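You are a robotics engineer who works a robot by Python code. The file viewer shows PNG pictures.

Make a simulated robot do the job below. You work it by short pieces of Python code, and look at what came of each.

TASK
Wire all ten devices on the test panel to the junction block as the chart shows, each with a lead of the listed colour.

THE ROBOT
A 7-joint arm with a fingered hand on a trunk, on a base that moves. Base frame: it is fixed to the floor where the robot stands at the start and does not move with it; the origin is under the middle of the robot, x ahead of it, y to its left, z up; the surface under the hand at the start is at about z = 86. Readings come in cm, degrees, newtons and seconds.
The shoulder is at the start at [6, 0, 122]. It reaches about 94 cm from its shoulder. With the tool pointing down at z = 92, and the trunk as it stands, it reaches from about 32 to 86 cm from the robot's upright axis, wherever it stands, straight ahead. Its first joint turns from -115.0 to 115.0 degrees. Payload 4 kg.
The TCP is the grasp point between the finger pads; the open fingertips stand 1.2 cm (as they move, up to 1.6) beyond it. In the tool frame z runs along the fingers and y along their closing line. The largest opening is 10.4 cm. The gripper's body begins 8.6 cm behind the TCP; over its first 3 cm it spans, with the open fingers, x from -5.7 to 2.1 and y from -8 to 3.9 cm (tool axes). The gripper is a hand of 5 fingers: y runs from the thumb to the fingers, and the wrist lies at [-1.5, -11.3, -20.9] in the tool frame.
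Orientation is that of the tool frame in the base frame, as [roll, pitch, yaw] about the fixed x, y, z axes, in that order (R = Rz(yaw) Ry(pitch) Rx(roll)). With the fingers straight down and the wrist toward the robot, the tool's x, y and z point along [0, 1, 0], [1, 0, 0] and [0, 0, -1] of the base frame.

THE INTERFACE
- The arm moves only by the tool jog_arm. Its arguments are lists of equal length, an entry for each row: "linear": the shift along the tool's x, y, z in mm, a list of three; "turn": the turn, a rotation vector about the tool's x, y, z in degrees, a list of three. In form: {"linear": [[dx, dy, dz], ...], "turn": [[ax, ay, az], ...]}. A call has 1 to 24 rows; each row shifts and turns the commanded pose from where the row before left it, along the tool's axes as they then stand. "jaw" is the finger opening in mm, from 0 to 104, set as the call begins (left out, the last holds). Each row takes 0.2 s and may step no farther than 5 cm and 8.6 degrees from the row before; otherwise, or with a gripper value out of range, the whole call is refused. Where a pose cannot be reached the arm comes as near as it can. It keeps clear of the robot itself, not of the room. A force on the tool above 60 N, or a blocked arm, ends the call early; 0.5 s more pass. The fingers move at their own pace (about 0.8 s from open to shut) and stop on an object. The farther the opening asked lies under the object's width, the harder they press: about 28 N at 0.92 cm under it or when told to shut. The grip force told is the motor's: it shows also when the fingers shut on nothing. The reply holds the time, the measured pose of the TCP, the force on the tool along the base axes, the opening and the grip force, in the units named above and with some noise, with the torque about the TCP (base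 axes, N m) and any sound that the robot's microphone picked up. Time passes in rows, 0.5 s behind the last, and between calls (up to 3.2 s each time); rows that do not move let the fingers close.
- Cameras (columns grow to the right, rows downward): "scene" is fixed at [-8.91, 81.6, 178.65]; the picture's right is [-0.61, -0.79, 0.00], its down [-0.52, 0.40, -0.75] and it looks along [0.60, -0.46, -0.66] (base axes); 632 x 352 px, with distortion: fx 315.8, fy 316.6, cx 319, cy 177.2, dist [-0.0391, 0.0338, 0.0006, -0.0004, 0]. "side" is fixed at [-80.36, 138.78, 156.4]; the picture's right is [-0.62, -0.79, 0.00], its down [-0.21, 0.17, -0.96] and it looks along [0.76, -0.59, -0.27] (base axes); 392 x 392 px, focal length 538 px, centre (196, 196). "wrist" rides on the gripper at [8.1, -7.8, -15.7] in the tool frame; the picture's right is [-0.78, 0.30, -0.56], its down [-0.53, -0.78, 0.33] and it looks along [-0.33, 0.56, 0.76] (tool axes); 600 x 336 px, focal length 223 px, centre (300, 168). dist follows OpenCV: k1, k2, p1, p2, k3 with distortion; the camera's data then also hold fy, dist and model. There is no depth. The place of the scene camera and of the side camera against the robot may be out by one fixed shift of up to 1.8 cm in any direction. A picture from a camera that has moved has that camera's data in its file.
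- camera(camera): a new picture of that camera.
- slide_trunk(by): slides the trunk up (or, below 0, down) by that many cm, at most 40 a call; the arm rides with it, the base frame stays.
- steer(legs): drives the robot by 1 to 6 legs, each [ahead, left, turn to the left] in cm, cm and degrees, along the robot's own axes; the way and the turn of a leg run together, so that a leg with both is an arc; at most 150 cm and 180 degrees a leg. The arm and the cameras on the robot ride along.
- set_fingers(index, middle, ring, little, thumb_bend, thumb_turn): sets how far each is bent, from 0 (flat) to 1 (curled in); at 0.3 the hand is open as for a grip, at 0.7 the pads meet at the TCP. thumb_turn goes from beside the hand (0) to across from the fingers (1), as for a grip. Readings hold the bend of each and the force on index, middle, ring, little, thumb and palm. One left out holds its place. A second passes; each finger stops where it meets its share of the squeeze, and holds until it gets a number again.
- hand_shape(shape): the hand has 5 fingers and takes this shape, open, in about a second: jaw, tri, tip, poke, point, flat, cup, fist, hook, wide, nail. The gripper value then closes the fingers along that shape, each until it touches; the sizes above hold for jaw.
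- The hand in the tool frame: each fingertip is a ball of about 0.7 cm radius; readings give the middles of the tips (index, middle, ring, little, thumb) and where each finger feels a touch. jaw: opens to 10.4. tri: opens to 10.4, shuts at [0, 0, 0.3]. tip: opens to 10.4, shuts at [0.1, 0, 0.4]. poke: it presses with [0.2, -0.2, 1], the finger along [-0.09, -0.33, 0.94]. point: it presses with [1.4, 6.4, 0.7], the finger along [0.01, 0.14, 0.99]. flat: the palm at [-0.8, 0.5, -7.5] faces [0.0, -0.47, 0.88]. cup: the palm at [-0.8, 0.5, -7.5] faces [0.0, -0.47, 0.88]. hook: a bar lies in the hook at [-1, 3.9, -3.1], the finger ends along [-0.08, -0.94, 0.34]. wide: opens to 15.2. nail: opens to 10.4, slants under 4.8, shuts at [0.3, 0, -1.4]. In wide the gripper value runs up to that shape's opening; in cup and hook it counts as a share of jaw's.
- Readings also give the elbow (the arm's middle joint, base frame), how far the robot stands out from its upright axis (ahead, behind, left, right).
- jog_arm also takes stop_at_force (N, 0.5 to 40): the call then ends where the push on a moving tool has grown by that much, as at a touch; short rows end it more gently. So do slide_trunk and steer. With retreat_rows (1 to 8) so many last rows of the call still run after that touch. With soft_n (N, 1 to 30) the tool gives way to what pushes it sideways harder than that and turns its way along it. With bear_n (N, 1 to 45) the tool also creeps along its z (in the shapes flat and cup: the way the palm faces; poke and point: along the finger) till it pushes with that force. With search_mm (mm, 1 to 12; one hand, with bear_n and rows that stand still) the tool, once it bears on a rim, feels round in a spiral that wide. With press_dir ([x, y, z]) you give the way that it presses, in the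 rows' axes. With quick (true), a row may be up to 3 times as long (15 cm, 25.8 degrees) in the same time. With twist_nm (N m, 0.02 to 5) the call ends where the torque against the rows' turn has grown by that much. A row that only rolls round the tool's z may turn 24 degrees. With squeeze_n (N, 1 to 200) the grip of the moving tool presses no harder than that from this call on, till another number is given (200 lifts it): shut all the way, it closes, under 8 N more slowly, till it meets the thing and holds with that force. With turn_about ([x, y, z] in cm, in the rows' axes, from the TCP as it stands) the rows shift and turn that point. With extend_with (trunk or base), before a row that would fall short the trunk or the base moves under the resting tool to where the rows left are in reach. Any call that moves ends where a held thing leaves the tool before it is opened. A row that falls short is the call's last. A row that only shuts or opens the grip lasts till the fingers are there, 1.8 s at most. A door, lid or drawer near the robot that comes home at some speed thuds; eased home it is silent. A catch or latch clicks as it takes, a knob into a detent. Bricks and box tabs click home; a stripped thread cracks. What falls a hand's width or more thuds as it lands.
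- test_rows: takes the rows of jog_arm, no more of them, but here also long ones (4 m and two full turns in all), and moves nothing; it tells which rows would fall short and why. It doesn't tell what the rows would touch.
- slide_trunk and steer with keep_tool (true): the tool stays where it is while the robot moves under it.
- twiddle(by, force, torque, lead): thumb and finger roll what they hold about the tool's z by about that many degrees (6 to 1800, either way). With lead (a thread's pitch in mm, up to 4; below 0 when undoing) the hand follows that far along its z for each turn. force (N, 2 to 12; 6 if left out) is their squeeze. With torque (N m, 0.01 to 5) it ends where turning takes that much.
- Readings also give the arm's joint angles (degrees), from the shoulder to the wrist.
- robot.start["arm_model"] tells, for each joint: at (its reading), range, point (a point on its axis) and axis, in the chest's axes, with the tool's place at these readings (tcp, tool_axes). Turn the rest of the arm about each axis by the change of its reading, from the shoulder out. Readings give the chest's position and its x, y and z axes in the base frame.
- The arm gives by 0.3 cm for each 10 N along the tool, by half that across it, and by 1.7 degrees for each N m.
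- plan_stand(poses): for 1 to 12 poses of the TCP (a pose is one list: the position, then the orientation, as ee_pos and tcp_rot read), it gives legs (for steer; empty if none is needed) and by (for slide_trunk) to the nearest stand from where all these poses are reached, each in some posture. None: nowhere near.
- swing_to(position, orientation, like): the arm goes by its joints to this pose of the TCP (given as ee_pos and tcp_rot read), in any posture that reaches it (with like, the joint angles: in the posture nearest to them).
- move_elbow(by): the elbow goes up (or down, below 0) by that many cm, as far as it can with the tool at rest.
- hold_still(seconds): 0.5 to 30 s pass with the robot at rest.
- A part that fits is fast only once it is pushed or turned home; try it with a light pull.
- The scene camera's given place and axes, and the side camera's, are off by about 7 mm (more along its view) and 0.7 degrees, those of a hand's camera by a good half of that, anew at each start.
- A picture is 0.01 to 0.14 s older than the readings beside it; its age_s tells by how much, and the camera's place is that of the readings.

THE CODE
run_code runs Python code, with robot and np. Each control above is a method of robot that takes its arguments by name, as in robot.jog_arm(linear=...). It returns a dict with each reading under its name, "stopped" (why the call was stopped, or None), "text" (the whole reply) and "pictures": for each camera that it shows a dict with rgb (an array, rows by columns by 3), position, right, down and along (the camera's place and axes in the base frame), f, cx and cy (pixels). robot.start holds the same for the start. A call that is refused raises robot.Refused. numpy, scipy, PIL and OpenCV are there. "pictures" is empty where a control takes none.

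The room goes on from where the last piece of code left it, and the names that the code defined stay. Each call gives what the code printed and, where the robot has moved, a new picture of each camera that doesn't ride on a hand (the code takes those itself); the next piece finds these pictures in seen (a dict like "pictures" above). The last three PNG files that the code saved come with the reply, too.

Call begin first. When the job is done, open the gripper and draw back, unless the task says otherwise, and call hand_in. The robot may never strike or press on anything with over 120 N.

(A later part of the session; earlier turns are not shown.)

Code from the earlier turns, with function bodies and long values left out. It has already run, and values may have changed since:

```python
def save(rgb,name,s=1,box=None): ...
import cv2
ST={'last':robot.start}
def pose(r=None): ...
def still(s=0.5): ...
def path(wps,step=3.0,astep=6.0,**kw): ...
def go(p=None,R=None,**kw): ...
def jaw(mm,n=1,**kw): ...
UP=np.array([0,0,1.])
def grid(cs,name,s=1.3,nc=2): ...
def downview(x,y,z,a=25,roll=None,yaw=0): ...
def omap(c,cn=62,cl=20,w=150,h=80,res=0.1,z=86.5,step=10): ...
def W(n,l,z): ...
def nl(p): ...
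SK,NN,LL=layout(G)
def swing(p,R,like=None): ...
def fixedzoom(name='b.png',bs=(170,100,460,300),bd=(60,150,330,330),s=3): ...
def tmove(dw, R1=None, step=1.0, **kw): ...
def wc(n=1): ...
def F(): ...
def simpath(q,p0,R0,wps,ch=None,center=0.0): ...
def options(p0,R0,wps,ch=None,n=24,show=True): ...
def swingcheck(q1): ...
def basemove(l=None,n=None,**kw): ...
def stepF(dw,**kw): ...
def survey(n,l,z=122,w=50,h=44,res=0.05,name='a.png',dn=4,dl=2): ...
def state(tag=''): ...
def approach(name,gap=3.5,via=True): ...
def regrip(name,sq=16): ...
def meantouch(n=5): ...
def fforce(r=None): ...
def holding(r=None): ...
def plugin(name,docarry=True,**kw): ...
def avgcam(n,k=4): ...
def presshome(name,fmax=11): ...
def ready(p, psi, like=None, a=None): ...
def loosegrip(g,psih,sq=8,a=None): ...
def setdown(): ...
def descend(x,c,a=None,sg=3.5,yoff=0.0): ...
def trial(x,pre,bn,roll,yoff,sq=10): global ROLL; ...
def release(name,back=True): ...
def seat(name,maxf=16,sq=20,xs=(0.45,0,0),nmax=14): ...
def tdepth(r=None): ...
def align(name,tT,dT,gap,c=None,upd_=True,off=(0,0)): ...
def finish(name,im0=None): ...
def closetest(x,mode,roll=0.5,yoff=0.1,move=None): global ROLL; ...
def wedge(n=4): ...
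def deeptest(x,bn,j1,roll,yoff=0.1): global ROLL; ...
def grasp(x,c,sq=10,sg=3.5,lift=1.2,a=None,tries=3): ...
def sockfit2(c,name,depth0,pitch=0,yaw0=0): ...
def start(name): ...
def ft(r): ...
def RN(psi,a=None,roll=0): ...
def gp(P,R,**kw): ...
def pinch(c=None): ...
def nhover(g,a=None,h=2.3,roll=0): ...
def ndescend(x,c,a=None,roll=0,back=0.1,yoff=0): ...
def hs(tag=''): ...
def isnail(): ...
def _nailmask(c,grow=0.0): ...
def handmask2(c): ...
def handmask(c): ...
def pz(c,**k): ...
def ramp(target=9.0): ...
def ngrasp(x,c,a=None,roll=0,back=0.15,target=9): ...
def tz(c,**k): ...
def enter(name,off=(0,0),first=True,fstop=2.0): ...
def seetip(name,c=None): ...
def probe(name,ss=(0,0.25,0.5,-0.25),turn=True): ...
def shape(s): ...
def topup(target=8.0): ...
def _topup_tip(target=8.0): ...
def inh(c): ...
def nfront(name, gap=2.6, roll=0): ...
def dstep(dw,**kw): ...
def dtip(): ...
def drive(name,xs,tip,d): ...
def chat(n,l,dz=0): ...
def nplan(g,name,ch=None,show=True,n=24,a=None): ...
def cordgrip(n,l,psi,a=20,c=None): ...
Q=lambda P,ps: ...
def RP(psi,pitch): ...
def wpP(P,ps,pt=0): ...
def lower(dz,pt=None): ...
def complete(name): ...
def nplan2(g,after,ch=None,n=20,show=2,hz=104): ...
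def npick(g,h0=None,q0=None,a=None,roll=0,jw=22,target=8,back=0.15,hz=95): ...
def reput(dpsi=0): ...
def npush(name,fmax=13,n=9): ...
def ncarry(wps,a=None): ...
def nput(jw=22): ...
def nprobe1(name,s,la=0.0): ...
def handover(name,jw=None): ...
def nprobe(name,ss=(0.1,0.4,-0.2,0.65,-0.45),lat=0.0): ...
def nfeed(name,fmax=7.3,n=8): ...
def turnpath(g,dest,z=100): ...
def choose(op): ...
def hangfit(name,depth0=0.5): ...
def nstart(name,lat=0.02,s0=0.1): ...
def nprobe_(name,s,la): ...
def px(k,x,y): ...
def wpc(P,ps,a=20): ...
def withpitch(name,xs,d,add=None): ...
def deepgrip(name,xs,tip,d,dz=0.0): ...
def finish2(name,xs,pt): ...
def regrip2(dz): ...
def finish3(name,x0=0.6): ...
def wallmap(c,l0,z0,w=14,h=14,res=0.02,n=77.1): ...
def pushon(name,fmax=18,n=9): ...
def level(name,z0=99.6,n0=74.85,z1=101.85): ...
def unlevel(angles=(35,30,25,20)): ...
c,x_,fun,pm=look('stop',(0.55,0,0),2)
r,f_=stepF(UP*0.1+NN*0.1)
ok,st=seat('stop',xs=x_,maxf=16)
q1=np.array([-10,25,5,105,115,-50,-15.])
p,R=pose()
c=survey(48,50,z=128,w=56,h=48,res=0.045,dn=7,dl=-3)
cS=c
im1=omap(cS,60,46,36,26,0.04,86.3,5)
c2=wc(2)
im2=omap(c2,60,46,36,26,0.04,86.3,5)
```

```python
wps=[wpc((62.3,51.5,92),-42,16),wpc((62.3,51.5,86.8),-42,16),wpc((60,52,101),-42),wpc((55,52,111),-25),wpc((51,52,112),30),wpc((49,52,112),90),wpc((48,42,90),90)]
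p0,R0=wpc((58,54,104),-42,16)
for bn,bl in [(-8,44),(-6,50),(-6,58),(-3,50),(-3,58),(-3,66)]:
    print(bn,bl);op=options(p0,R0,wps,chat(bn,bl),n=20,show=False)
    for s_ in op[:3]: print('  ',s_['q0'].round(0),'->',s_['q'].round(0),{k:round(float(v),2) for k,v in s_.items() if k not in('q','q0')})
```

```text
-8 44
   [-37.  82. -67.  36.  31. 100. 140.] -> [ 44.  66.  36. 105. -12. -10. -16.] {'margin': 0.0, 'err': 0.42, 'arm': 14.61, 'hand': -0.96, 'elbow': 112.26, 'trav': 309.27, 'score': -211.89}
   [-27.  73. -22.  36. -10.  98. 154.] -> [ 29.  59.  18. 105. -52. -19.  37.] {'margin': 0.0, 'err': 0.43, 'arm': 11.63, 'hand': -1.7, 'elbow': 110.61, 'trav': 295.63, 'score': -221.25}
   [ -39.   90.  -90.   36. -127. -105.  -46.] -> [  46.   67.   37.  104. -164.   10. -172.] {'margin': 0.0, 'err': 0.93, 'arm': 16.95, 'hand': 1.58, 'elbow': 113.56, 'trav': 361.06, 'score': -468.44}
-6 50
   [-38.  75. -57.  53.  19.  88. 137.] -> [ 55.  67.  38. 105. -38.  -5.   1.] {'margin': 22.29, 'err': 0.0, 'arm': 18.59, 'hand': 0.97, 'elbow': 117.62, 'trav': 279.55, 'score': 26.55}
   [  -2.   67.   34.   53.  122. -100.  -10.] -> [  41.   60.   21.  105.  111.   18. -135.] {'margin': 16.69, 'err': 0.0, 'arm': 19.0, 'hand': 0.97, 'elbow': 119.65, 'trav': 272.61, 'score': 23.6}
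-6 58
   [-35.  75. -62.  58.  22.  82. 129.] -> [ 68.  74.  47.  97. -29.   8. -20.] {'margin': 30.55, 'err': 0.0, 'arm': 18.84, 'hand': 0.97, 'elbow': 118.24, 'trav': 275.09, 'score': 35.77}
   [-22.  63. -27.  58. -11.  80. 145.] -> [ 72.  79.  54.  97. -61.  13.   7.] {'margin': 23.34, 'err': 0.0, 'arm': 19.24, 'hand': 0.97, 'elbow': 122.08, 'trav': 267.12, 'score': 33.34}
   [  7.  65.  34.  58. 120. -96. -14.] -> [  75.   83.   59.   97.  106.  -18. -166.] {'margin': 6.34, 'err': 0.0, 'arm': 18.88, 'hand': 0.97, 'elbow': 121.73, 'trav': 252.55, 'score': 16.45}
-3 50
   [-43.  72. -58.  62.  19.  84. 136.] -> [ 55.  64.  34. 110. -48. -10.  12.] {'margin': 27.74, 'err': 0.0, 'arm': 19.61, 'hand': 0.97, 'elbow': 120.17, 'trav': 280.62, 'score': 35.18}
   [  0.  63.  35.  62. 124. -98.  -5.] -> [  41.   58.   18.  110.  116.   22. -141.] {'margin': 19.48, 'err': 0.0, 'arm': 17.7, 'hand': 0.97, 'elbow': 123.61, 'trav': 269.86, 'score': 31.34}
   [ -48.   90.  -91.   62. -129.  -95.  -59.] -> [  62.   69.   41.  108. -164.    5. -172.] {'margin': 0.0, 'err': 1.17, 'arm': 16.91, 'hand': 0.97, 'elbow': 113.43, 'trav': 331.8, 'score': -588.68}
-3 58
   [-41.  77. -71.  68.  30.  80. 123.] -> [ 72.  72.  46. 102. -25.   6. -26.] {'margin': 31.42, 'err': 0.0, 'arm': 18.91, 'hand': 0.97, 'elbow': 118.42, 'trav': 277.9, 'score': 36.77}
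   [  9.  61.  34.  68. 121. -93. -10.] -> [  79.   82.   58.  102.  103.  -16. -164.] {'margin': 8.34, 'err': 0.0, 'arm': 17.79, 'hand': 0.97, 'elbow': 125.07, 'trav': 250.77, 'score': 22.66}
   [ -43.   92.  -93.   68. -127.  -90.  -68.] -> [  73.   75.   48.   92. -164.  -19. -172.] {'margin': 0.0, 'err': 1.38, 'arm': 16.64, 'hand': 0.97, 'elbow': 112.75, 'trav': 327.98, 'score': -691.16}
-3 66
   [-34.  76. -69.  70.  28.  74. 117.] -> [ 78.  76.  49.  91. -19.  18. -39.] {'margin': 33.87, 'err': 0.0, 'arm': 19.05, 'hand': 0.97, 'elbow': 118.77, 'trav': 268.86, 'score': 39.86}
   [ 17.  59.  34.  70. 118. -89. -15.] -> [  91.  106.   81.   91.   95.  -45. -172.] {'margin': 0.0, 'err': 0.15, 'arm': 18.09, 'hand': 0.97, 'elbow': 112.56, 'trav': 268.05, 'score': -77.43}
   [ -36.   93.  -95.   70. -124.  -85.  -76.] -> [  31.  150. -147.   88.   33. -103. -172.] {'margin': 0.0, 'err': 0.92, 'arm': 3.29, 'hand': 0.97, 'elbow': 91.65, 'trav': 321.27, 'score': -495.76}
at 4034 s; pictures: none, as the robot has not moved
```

```python
go(W(52,55,112),step=2);basemove(n=-4,l=58)
op=options(p0,R0,wps,None,n=30,show=True);o=op[0];print(swingcheck(o['q0']))
shape('nail');jaw(16,2)
swing(p0,R0,o['q0']);state()
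gp(W(62.3,51.5,91),RN(-42,16),step=1.5,stop_at_force=4);still();c=wc(2);state()
im=omap(c,62,50,24,20,0.03,86.3,5)
save(np.hstack([im,cv2.resize(c['rgb'],(int(600*im.shape[0]/336),im.shape[0]))]),'a.png')
```

```text
base [ -3.88  58.07  -0.42 121.94] None
   [-40.  78. -72.  65.  31.  82. 123.] -> [ 70.  72.  45. 101. -17.   6. -32.] {'margin': 33.07, 'err': 0.0, 'arm': 18.63, 'hand': 0.97, 'elbow': 117.71, 'trav': 278.1, 'score': 37.62}
   [  8.  62.  34.  65. 121. -94. -11.] -> [  78.   82.   58.  101.  105.  -16. -165.] {'margin': 7.49, 'err': 0.0, 'arm': 18.09, 'hand': 0.97, 'elbow': 124.2, 'trav': 250.04, 'score': 20.57}
(np.float64(27.2881182771987), np.float64(3.279869476190629), np.float64(97.52154460624435), np.float64(73.94611165751849))
 tcp [ 58.07  53.8  102.63] q [-40.  78. -72.  66.  31.  82. 123.] clear 27.7 11.1 w 1.65 ff 0.0 [0.2, 0.0, 0.0, 0.0, 0.0, 0.0]  
 tcp [62.37 51.35 89.5 ] q [-29.  92. -66.  48.  34.  78. 131.] clear 20.1 4.5 w 1.65 ff 0.1 [0.0, 0.0, 0.1, 0.1, 0.0, 0.1]
at 4052 s; pictures: scene, side, a.png
```

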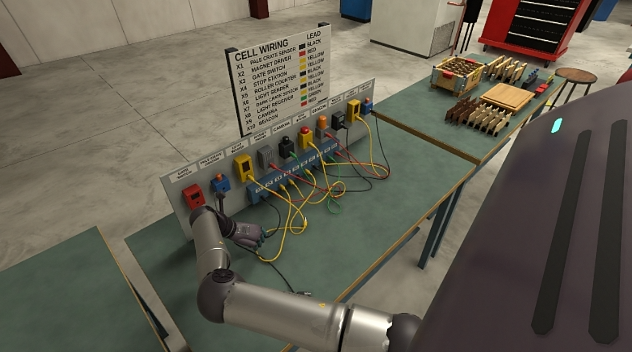

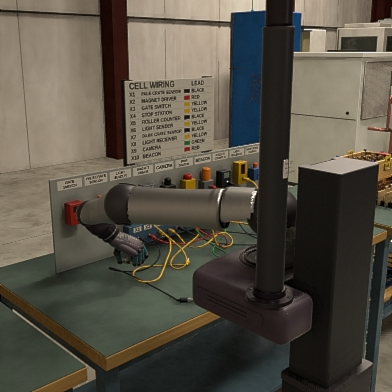

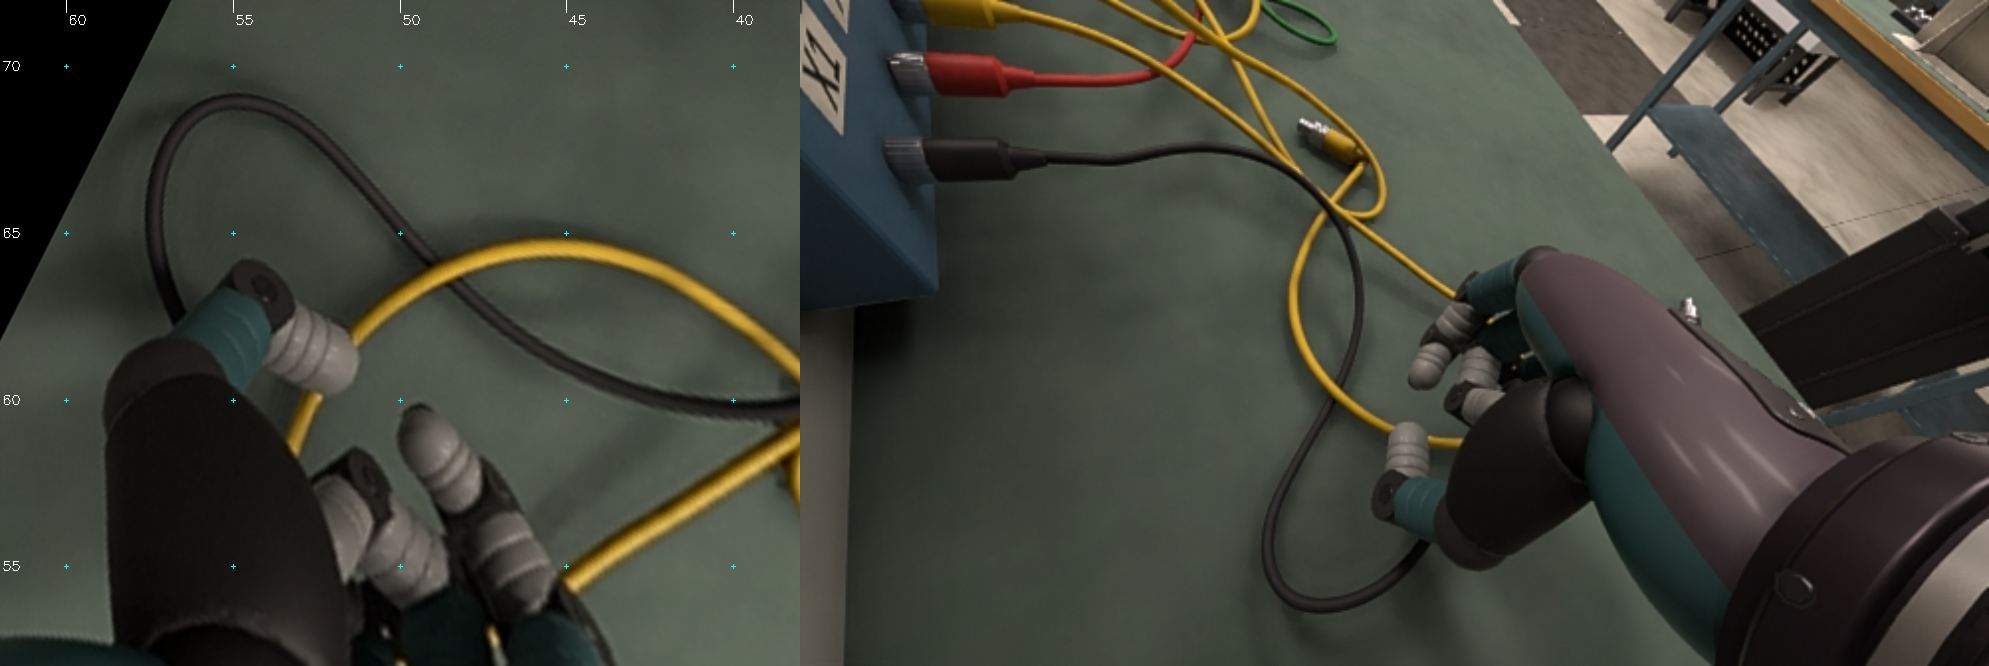

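```python
ims=cordgrip(62.15,51.3,-42,a=16);grid(ims,'a.png',1.4,2);hs();state()
```

```text
bear z [62.19 51.24 86.88] w 1.68 ff 0.0 [0.1, 0.0, 0.0, 0.0, 3.9, 0.0] touch [None, None, None, None, [-0.12, -1.62, -0.72]] F [-0.3  0.6  2.9]  
 z [62.19 51.2  88.09] w 0.01 ff 3.3 [0.0, 0.0, 0.0, 0.0, 0.1, 0.1] touch None F [ 0.3  0.2 -0.1]  
 tcp [62.29 51.03 86.66] q [-28.  94. -65.  46.  34.  77. 133.] clear 20.0 2.4 w 0.01 ff 3.3 [0.0, 0.0, 0.0, 0.0, 0.1, 0.1]
at 4063 s; pictures: scene, side, a.png
```

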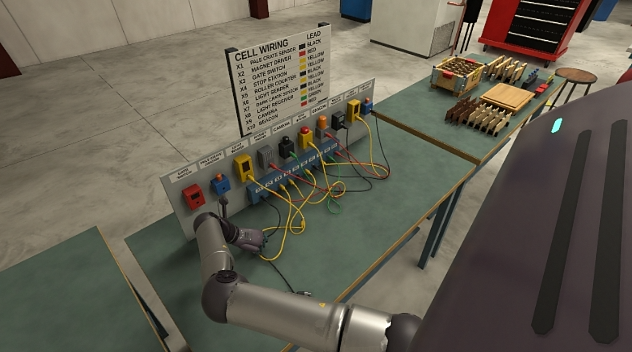

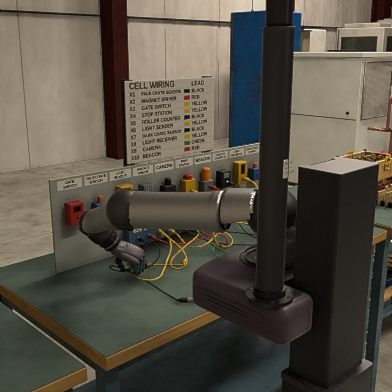

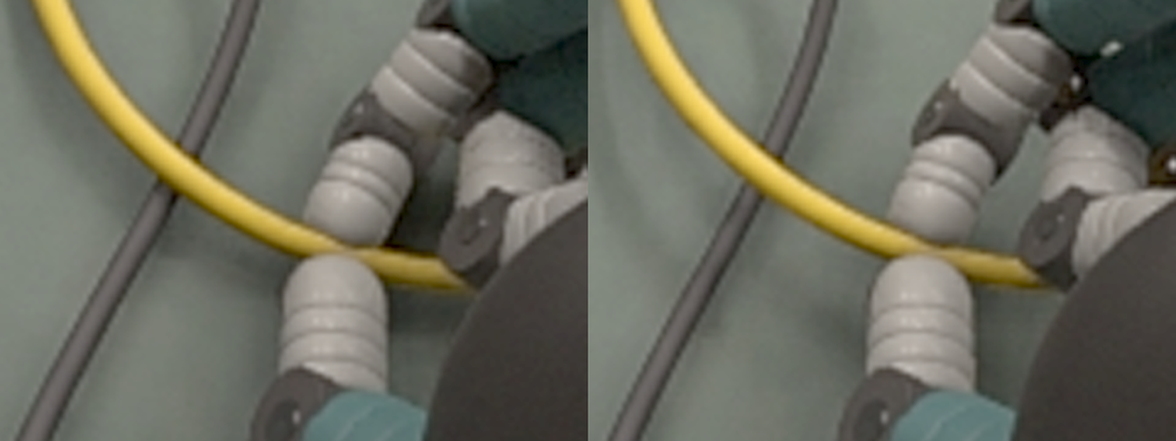

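```python
ims=[]
for P in [(62,53,94),(61,55,100),(59,56,105)]:
    r=gp(W(*P),RN(-42,18),step=0.8,stop_at_force=4);still();print(nl(pinch()).round(1),F(),r['stopped']);ims.append(wc(1)['rgb'])
    if r['stopped']: break
state();grid(ims,'a.png',1.3,2);fixedzoom('b.png',bs=(190,160,350,310),bd=(80,180,240,320),s=5)
```

```text
[61.9 53.  93.9] [-0.21 -0.22 -0.45] None
[ 61.   54.8 100. ] [-0.15 -0.28 -0.29] None
[ 59.1  56.1 105.1] [ 0.3  -0.22 -0.31] None
 tcp [ 59.19  55.91 103.71] q [-41.  78. -71.  62.  29.  83. 126.] clear 28.2 11.3 w 0.01 ff 3.2 [0.1, 0.0, 0.0, 0.0, 0.1, 0.0]
at 4076 s; pictures: scene, side, a.png, b.png
```

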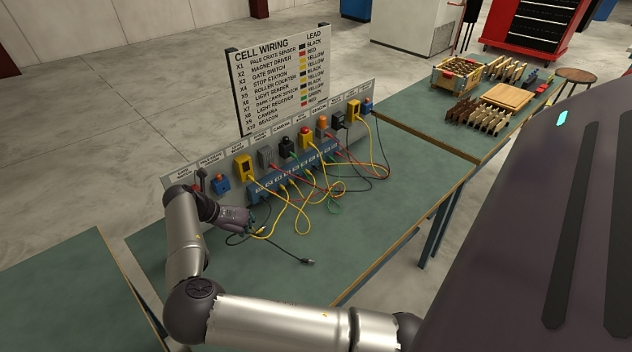

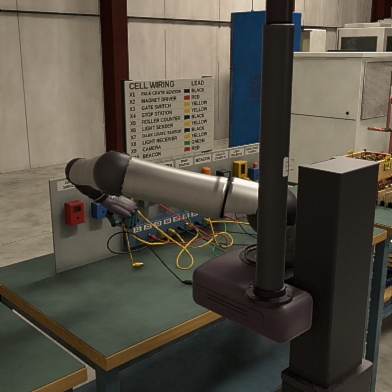

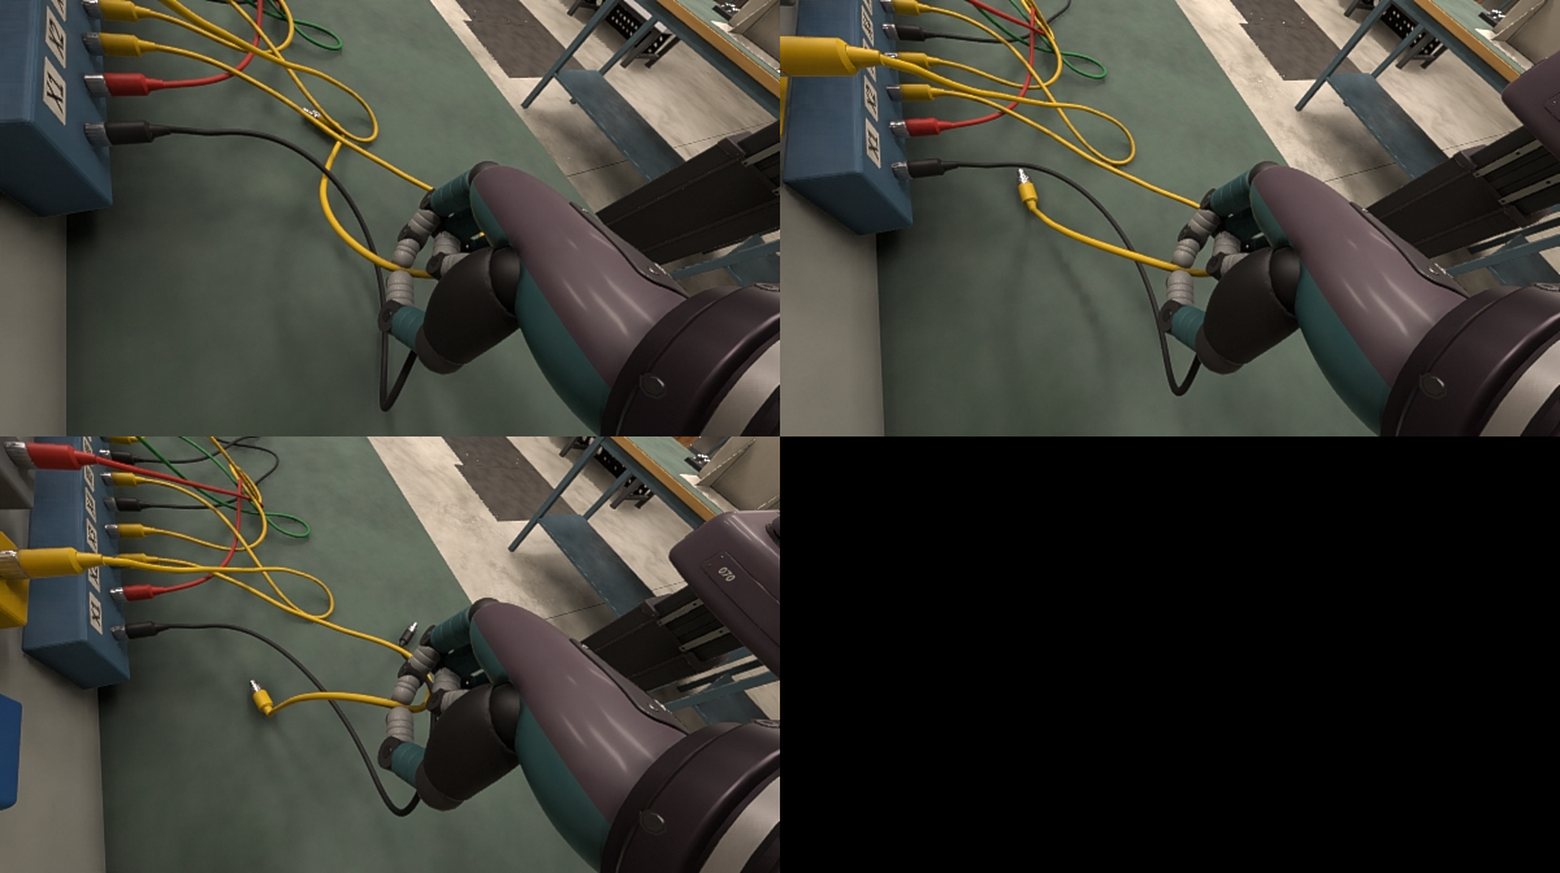

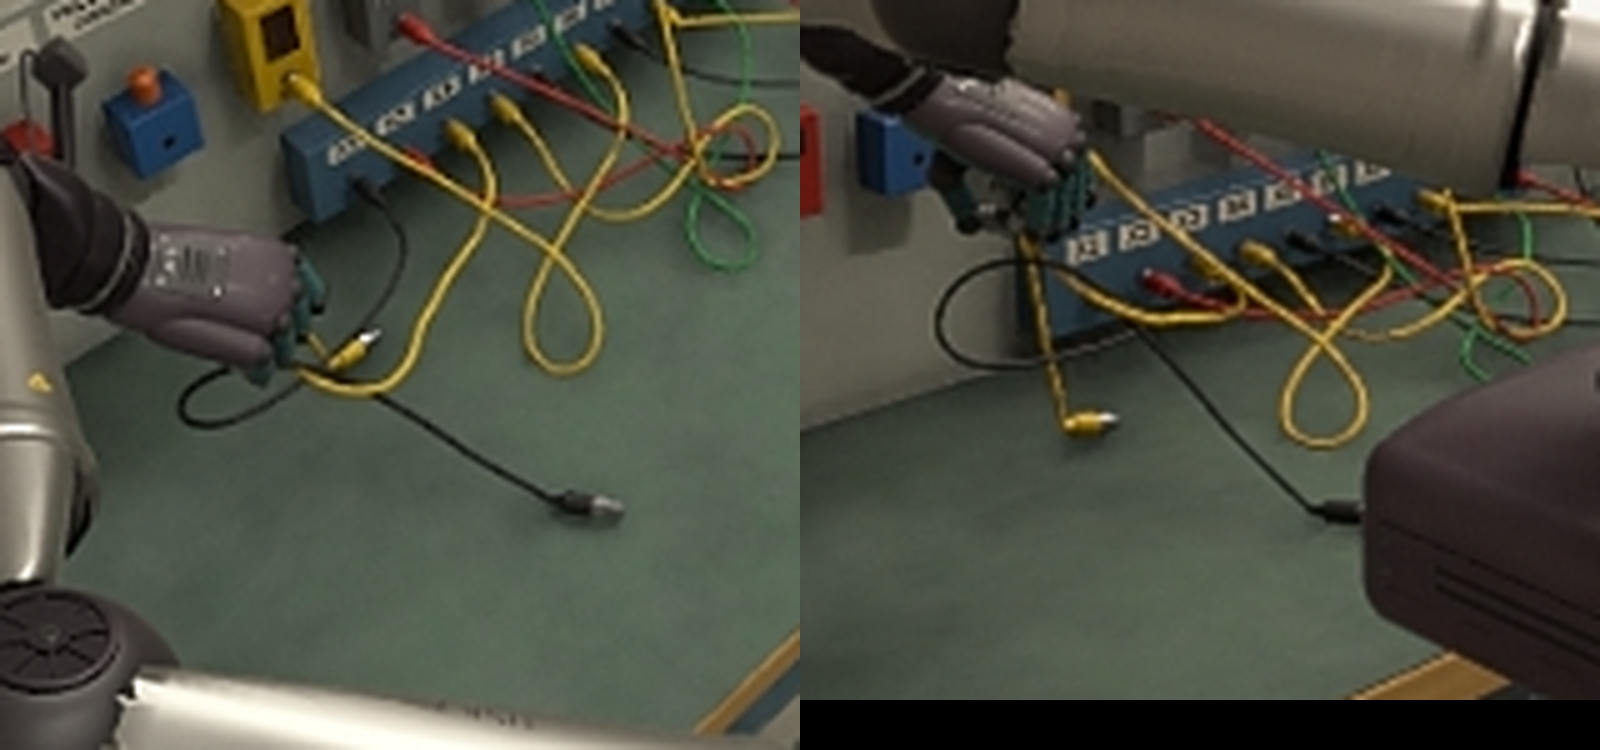

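```python
ims=[]
for P,ps in [((57,55,111),-42),((54,53,117),-35)]:
    r=gp(W(*P),RN(ps,20),step=0.8,stop_at_force=3);still();print(nl(pinch()).round(1),F(),r['stopped']);ims.append(wc(1)['rgb'])
    if r['stopped']: break
state();grid(ims,'a.png',1.3,2);fixedzoom('b.png',bs=(190,160,350,310),bd=(80,160,240,310),s=5)
```

```text
[ 56.9  55.  110.8] [ 0.16 -0.33 -0.46] None
[ 54.  53. 117.] [ 0.3  -0.5  -0.34] None
 tcp [ 54.19  52.8  115.61] q [-51.  63. -80.  79.  21.  77. 113.] clear 38.5 21.4 w 0.01 ff 4.9 [0.0, 0.1, 0.0, 0.1, 0.1, 0.0]
at 4086 s; pictures: scene, side, a.png, b.png
```

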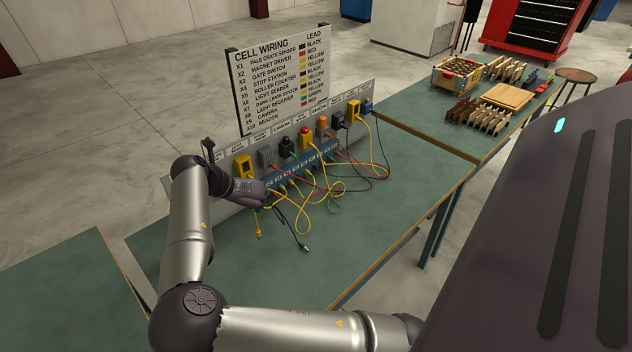

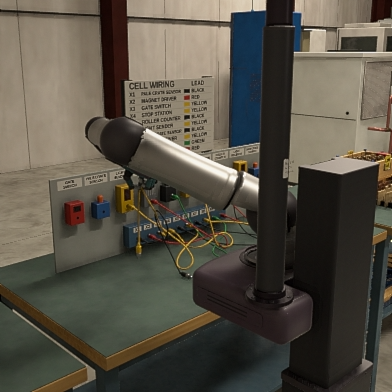

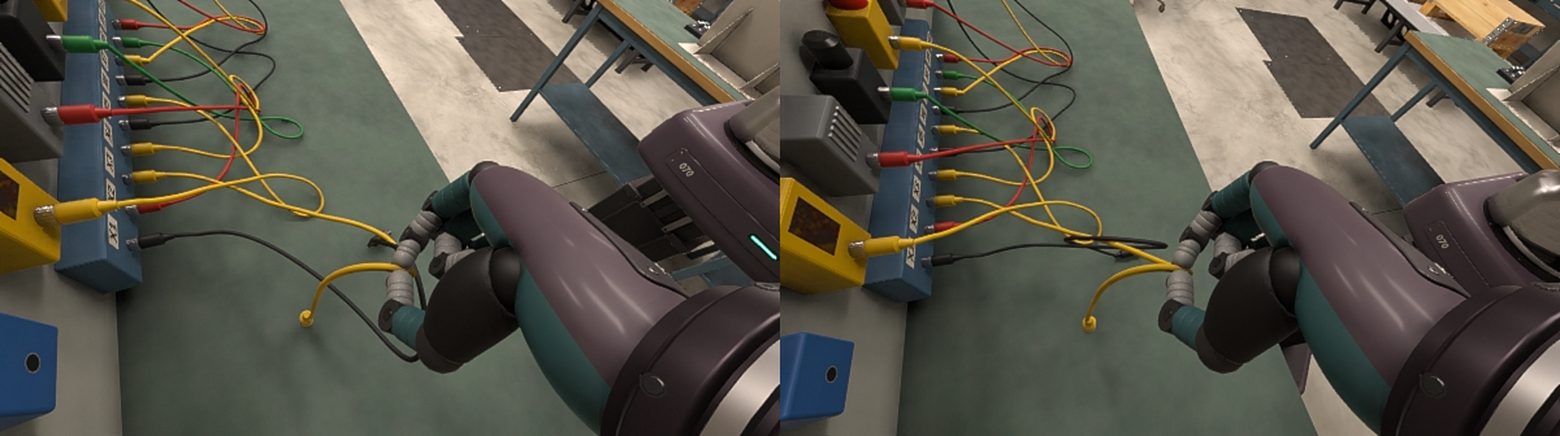

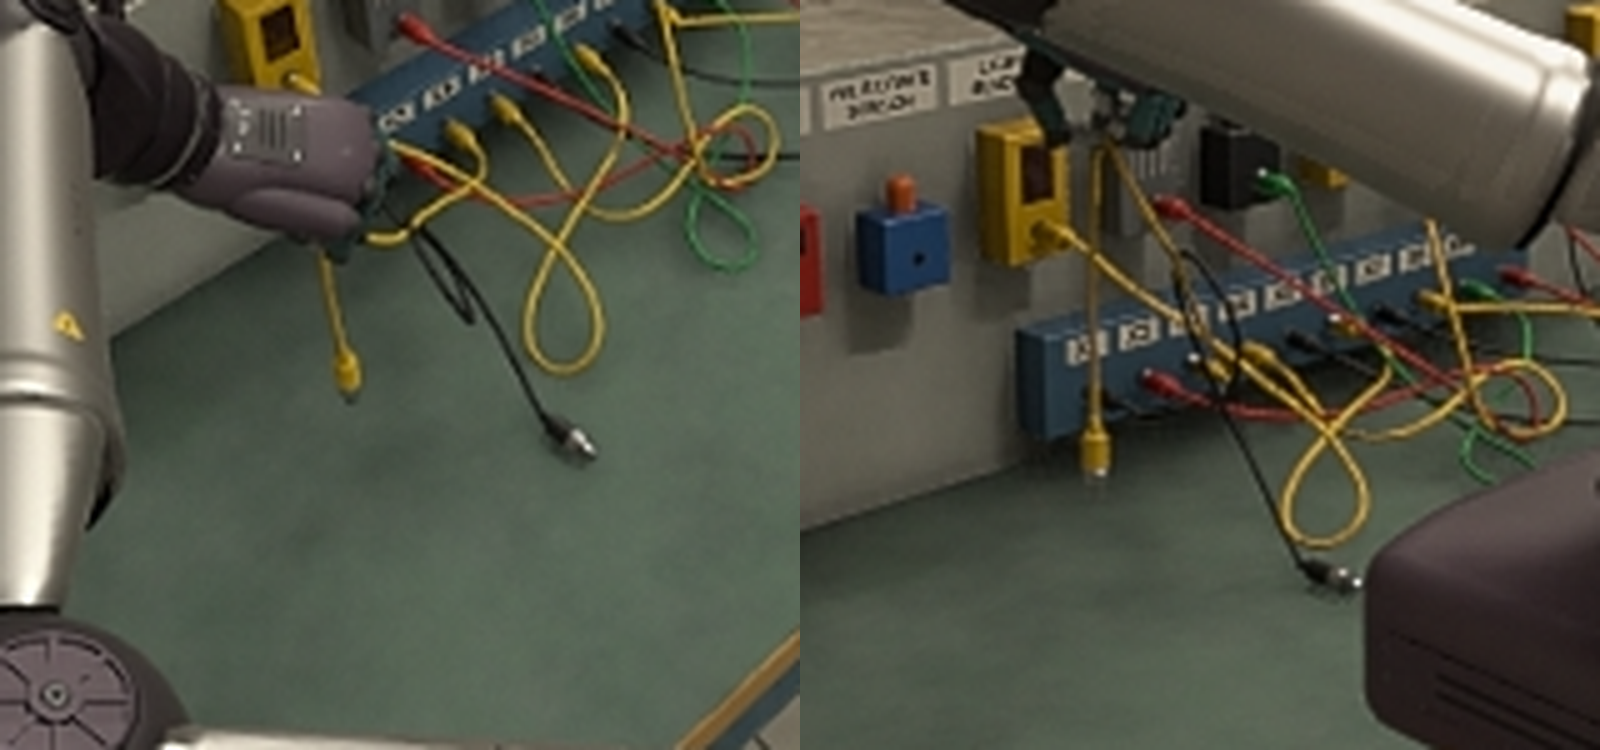

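```python
wps=[wpc((53,55,114),10),wpc((51,57,113),55),wpc((49,59,111),90),wpc((48,60,106),90)]
q=np.array(ST['last']['joint angles']);p0,R0=pose();s=simpath(q,p0,R0,wps+[wpc((49,48,93),90)]);print({k:(np.round(v,2)) for k,v in s.items()})
ims=[]
if s['err']<0.05:
    for w_ in wps:
        r=path([w_],step=1.0,astep=4);still();state();print(F());ims.append(wc(1)['rgb'])
        if r['stopped']: break
    grid(ims,'a.png',1.3,2);fixedzoom('b.png',bs=(190,160,350,330),bd=(80,160,240,320),s=5)
```

```text
{'q': array([ 61.96,  64.25,  43.68, 107.27, -15.56,  -0.24, -23.38]), 'margin': np.float64(32.36), 'err': np.float64(0.0), 'arm': np.float64(29.76), 'hand': np.float64(7.04), 'elbow': np.float64(137.05), 'trav': np.float64(217.21)}
 tcp [ 53.3   55.14 112.7 ] q [-61.  47. -72. 105.  17.  33.  79.] clear 45.9 23.2 w 0.01 ff 3.2 [0.0, 0.0, 0.0, 0.0, 0.0, 0.0]  
[-0.34 -0.23 -0.51]
 tcp [ 51.24  57.01 111.35] q [-17.  18. -21. 118.   9.   4.  32.] clear 49.0 22.4 w 0.01 ff 5.6 [0.0, 0.0, 0.0, 0.0, 0.0, 0.0]  
[ 0.59 -0.34 -1.3 ]
 tcp [ 49.22  58.92 109.76] q [ 55.  31.  54. 116.   0.  10.  -8.] clear 46.6 23.2 w 0.01 ff 5.3 [0.0, 0.0, 0.0, 0.1, 0.0, 0.0]  
[ 4.18 -4.96 -4.01]
 tcp [ 48.03  60.49 104.6 ] q [ 49.  36.  47. 120.  -1.  -0.  -8.] clear 42.9 20.2 w 0.01 ff 5.0 [0.1, 0.1, 0.0, 0.1, 0.0, 0.0]  
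[ 1.99 -2.37 -1.03]
at 4105 s; pictures: scene, side, a.png, b.png
```

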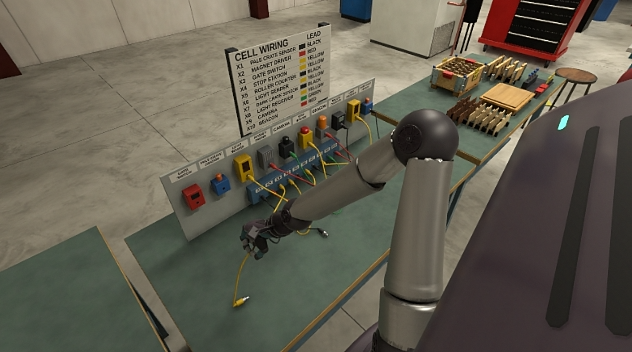

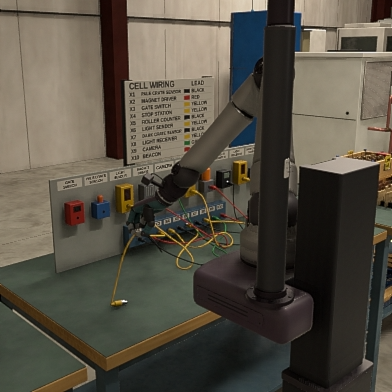

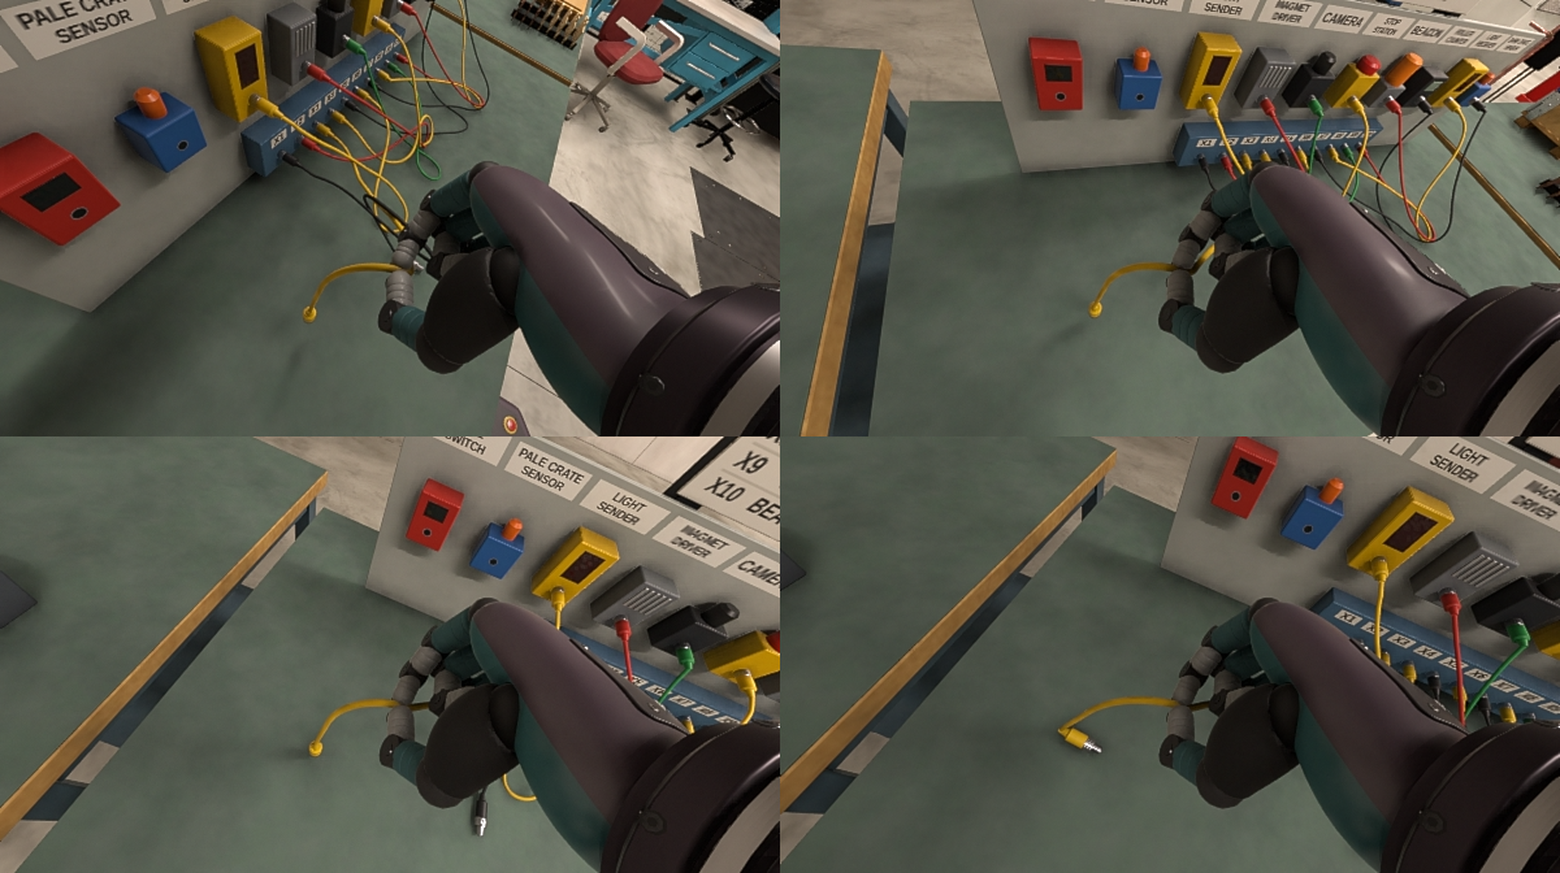

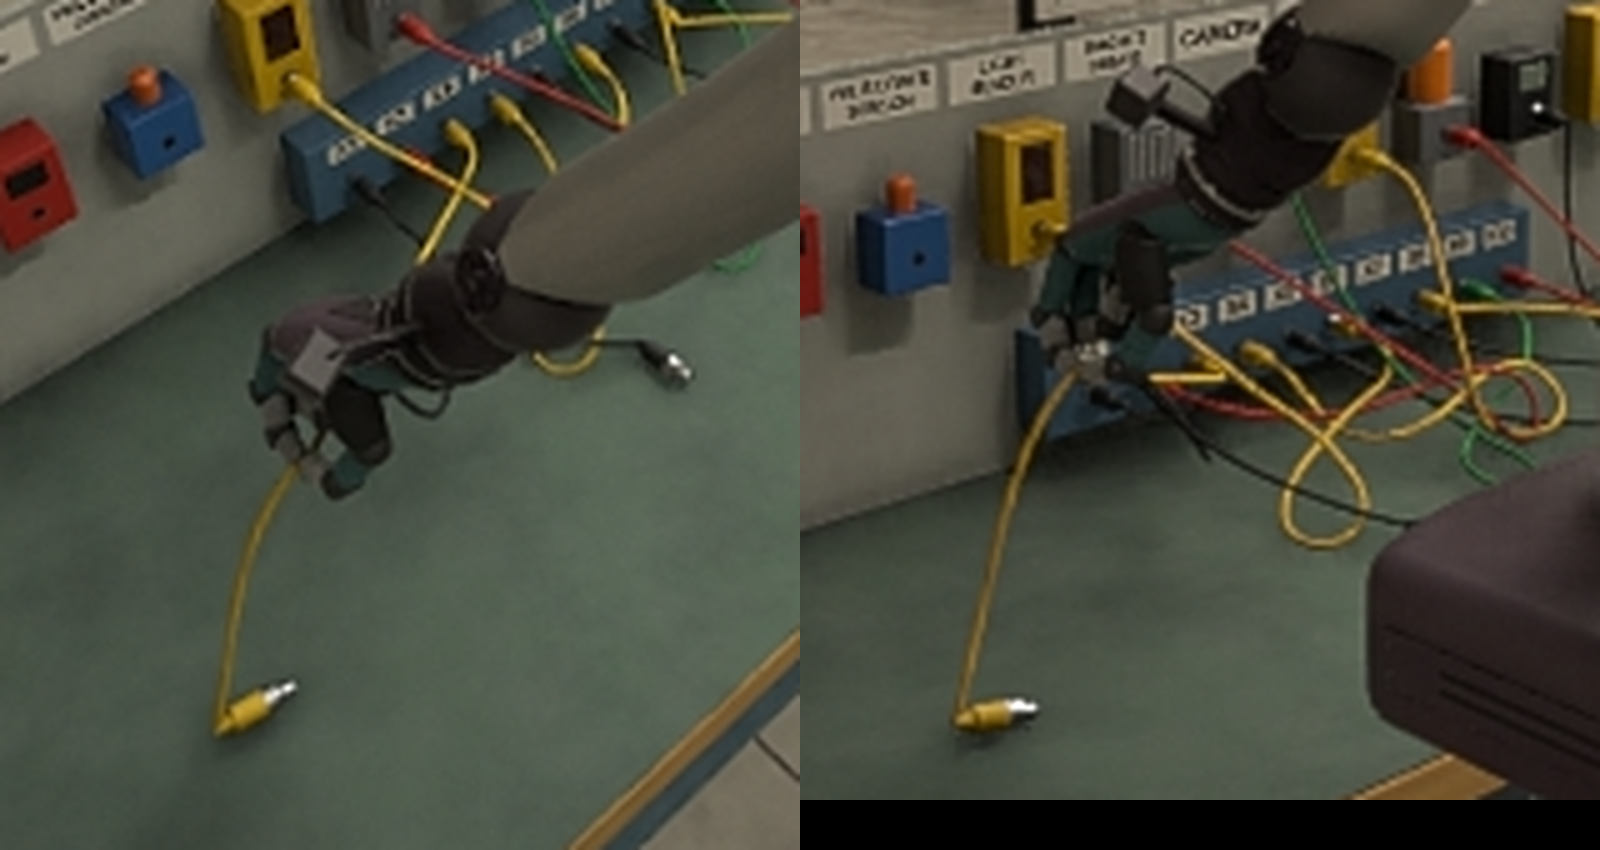

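```python
r=gp(W(50,57,106),RN(90,20),step=0.8);still();print(F())
r=gp(W(50.5,55.5,110),RN(90,20),step=0.6,stop_at_force=3);still();print(F());ims=[wc(1)['rgb']]
r=gp(W(49,53,107),RN(90,20),step=0.6,stop_at_force=3);still();print(F());ims.append(wc(1)['rgb'])
r=gp(W(47,50,103),RN(95,20),step=0.6,stop_at_force=3);still();print(F());ims.append(wc(1)['rgb'])
state();grid(ims,'a.png',1.3,2);fixedzoom('b.png',bs=(190,160,350,330),bd=(80,160,240,320),s=5)
```

```text
[ 0.13 -0.   -0.41]
[-0.05 -0.02 -0.43]
[ 0.15 -0.05 -0.36]
[-0.34  0.06  0.01]
 tcp [ 46.96  50.22 101.57] q [ 69.  50.  54. 113. -10.  11. -24.] clear 38.8 17.1 w 0.01 ff 3.4 [0.0, 0.1, 0.1, 0.1, 0.0, 0.0]
at 4119 s; pictures: scene, side, a.png, b.png
```

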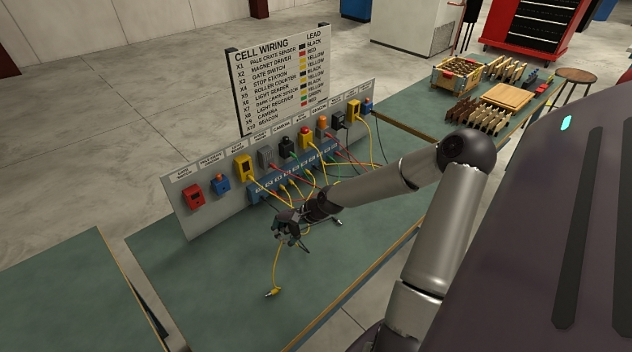

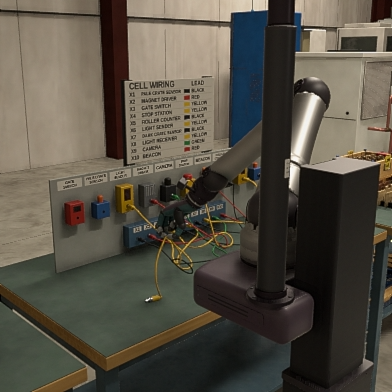

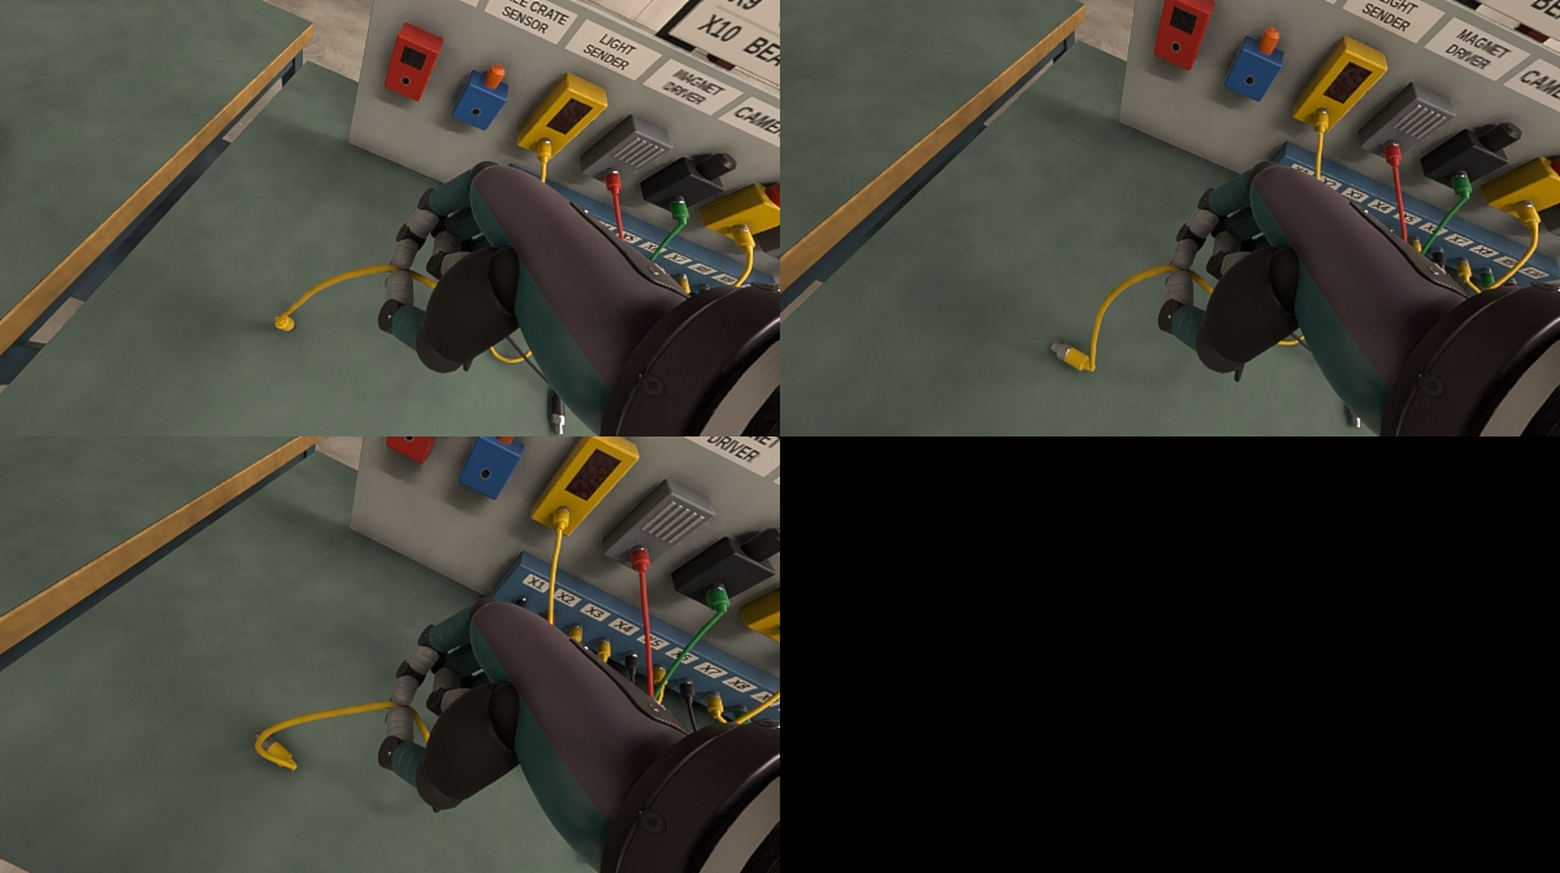

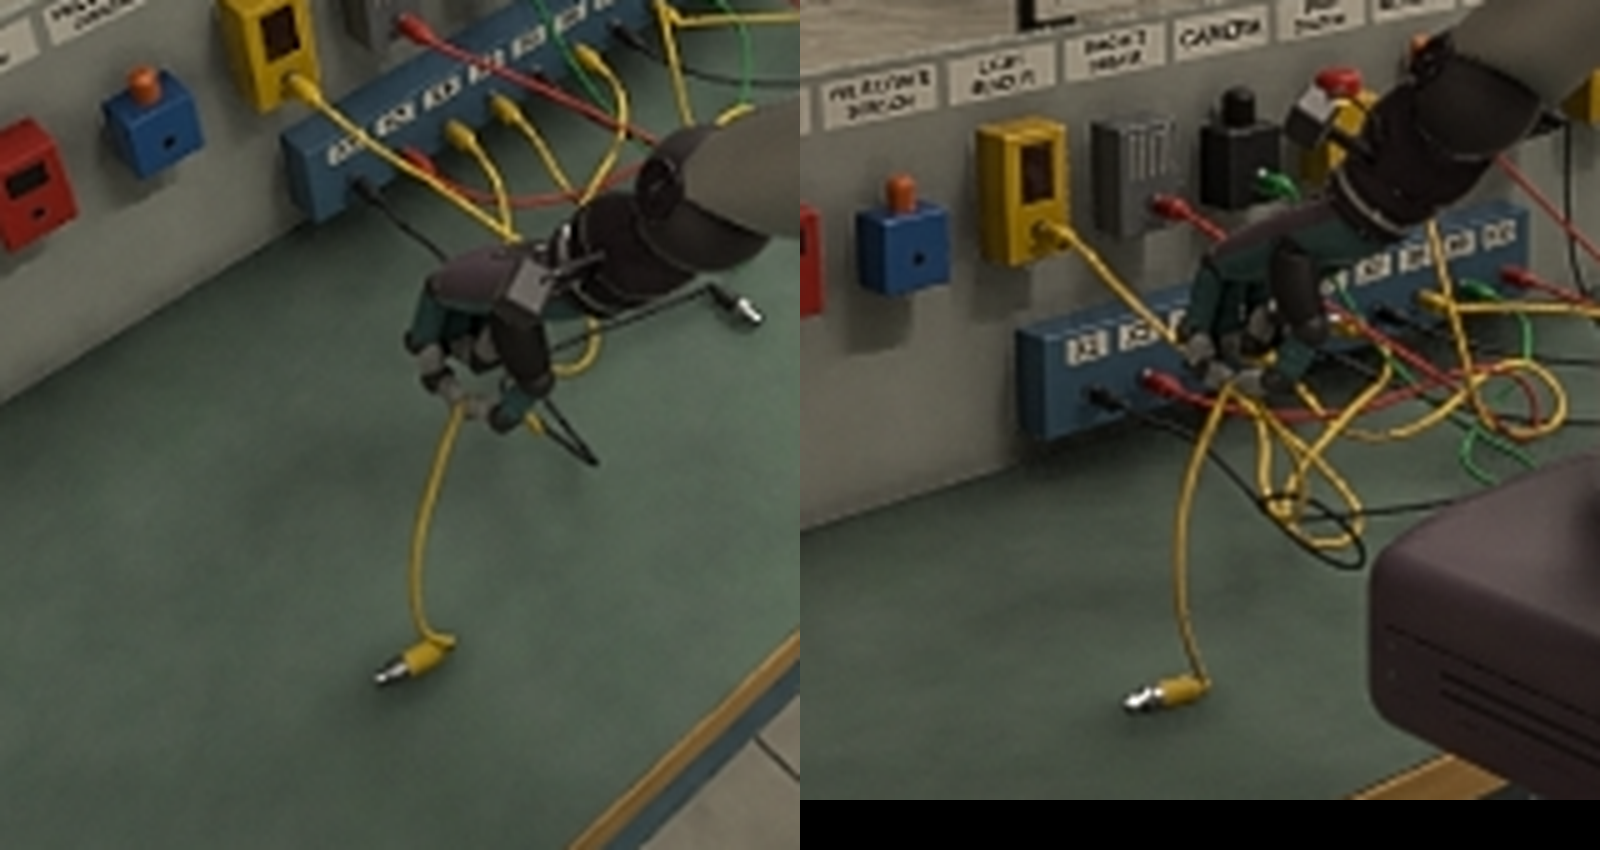

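```python
r=path([wpc((44,44,99),95),wpc((42,38.5,92),95)],step=0.8,stop_at_force=3);still();print(F(),r['stopped']);ims=[wc(1)['rgb']]
jaw(34,5);tmove(UP*4,step=1,stop_at_force=4);still();ims.append(wc(1)['rgb'])
tmove(UP*10,step=2);still();grid(ims,'c.png',1.3,2)
basemove(n=-7,l=46)
c=survey(40,46,z=128,w=66,h=48,res=0.05,dn=14,dl=-3);cS=c
save(c['rgb'],'b.png',2)
```

```text
[ 0.12 -0.42  0.24] None
base [ -7.06  46.09  -0.43 121.86] None
survey tcp [ 43.64  43.7  108.95] q [-26.  19. -33. 119.   5.  25.  96.] clear 49.2 22.5 w 3.33 ff 0.0 [0.0, 0.0, 0.1, 0.0, 0.0, 0.0]
at 4141 s; pictures: scene, side, c.png, a.png, b.png
```

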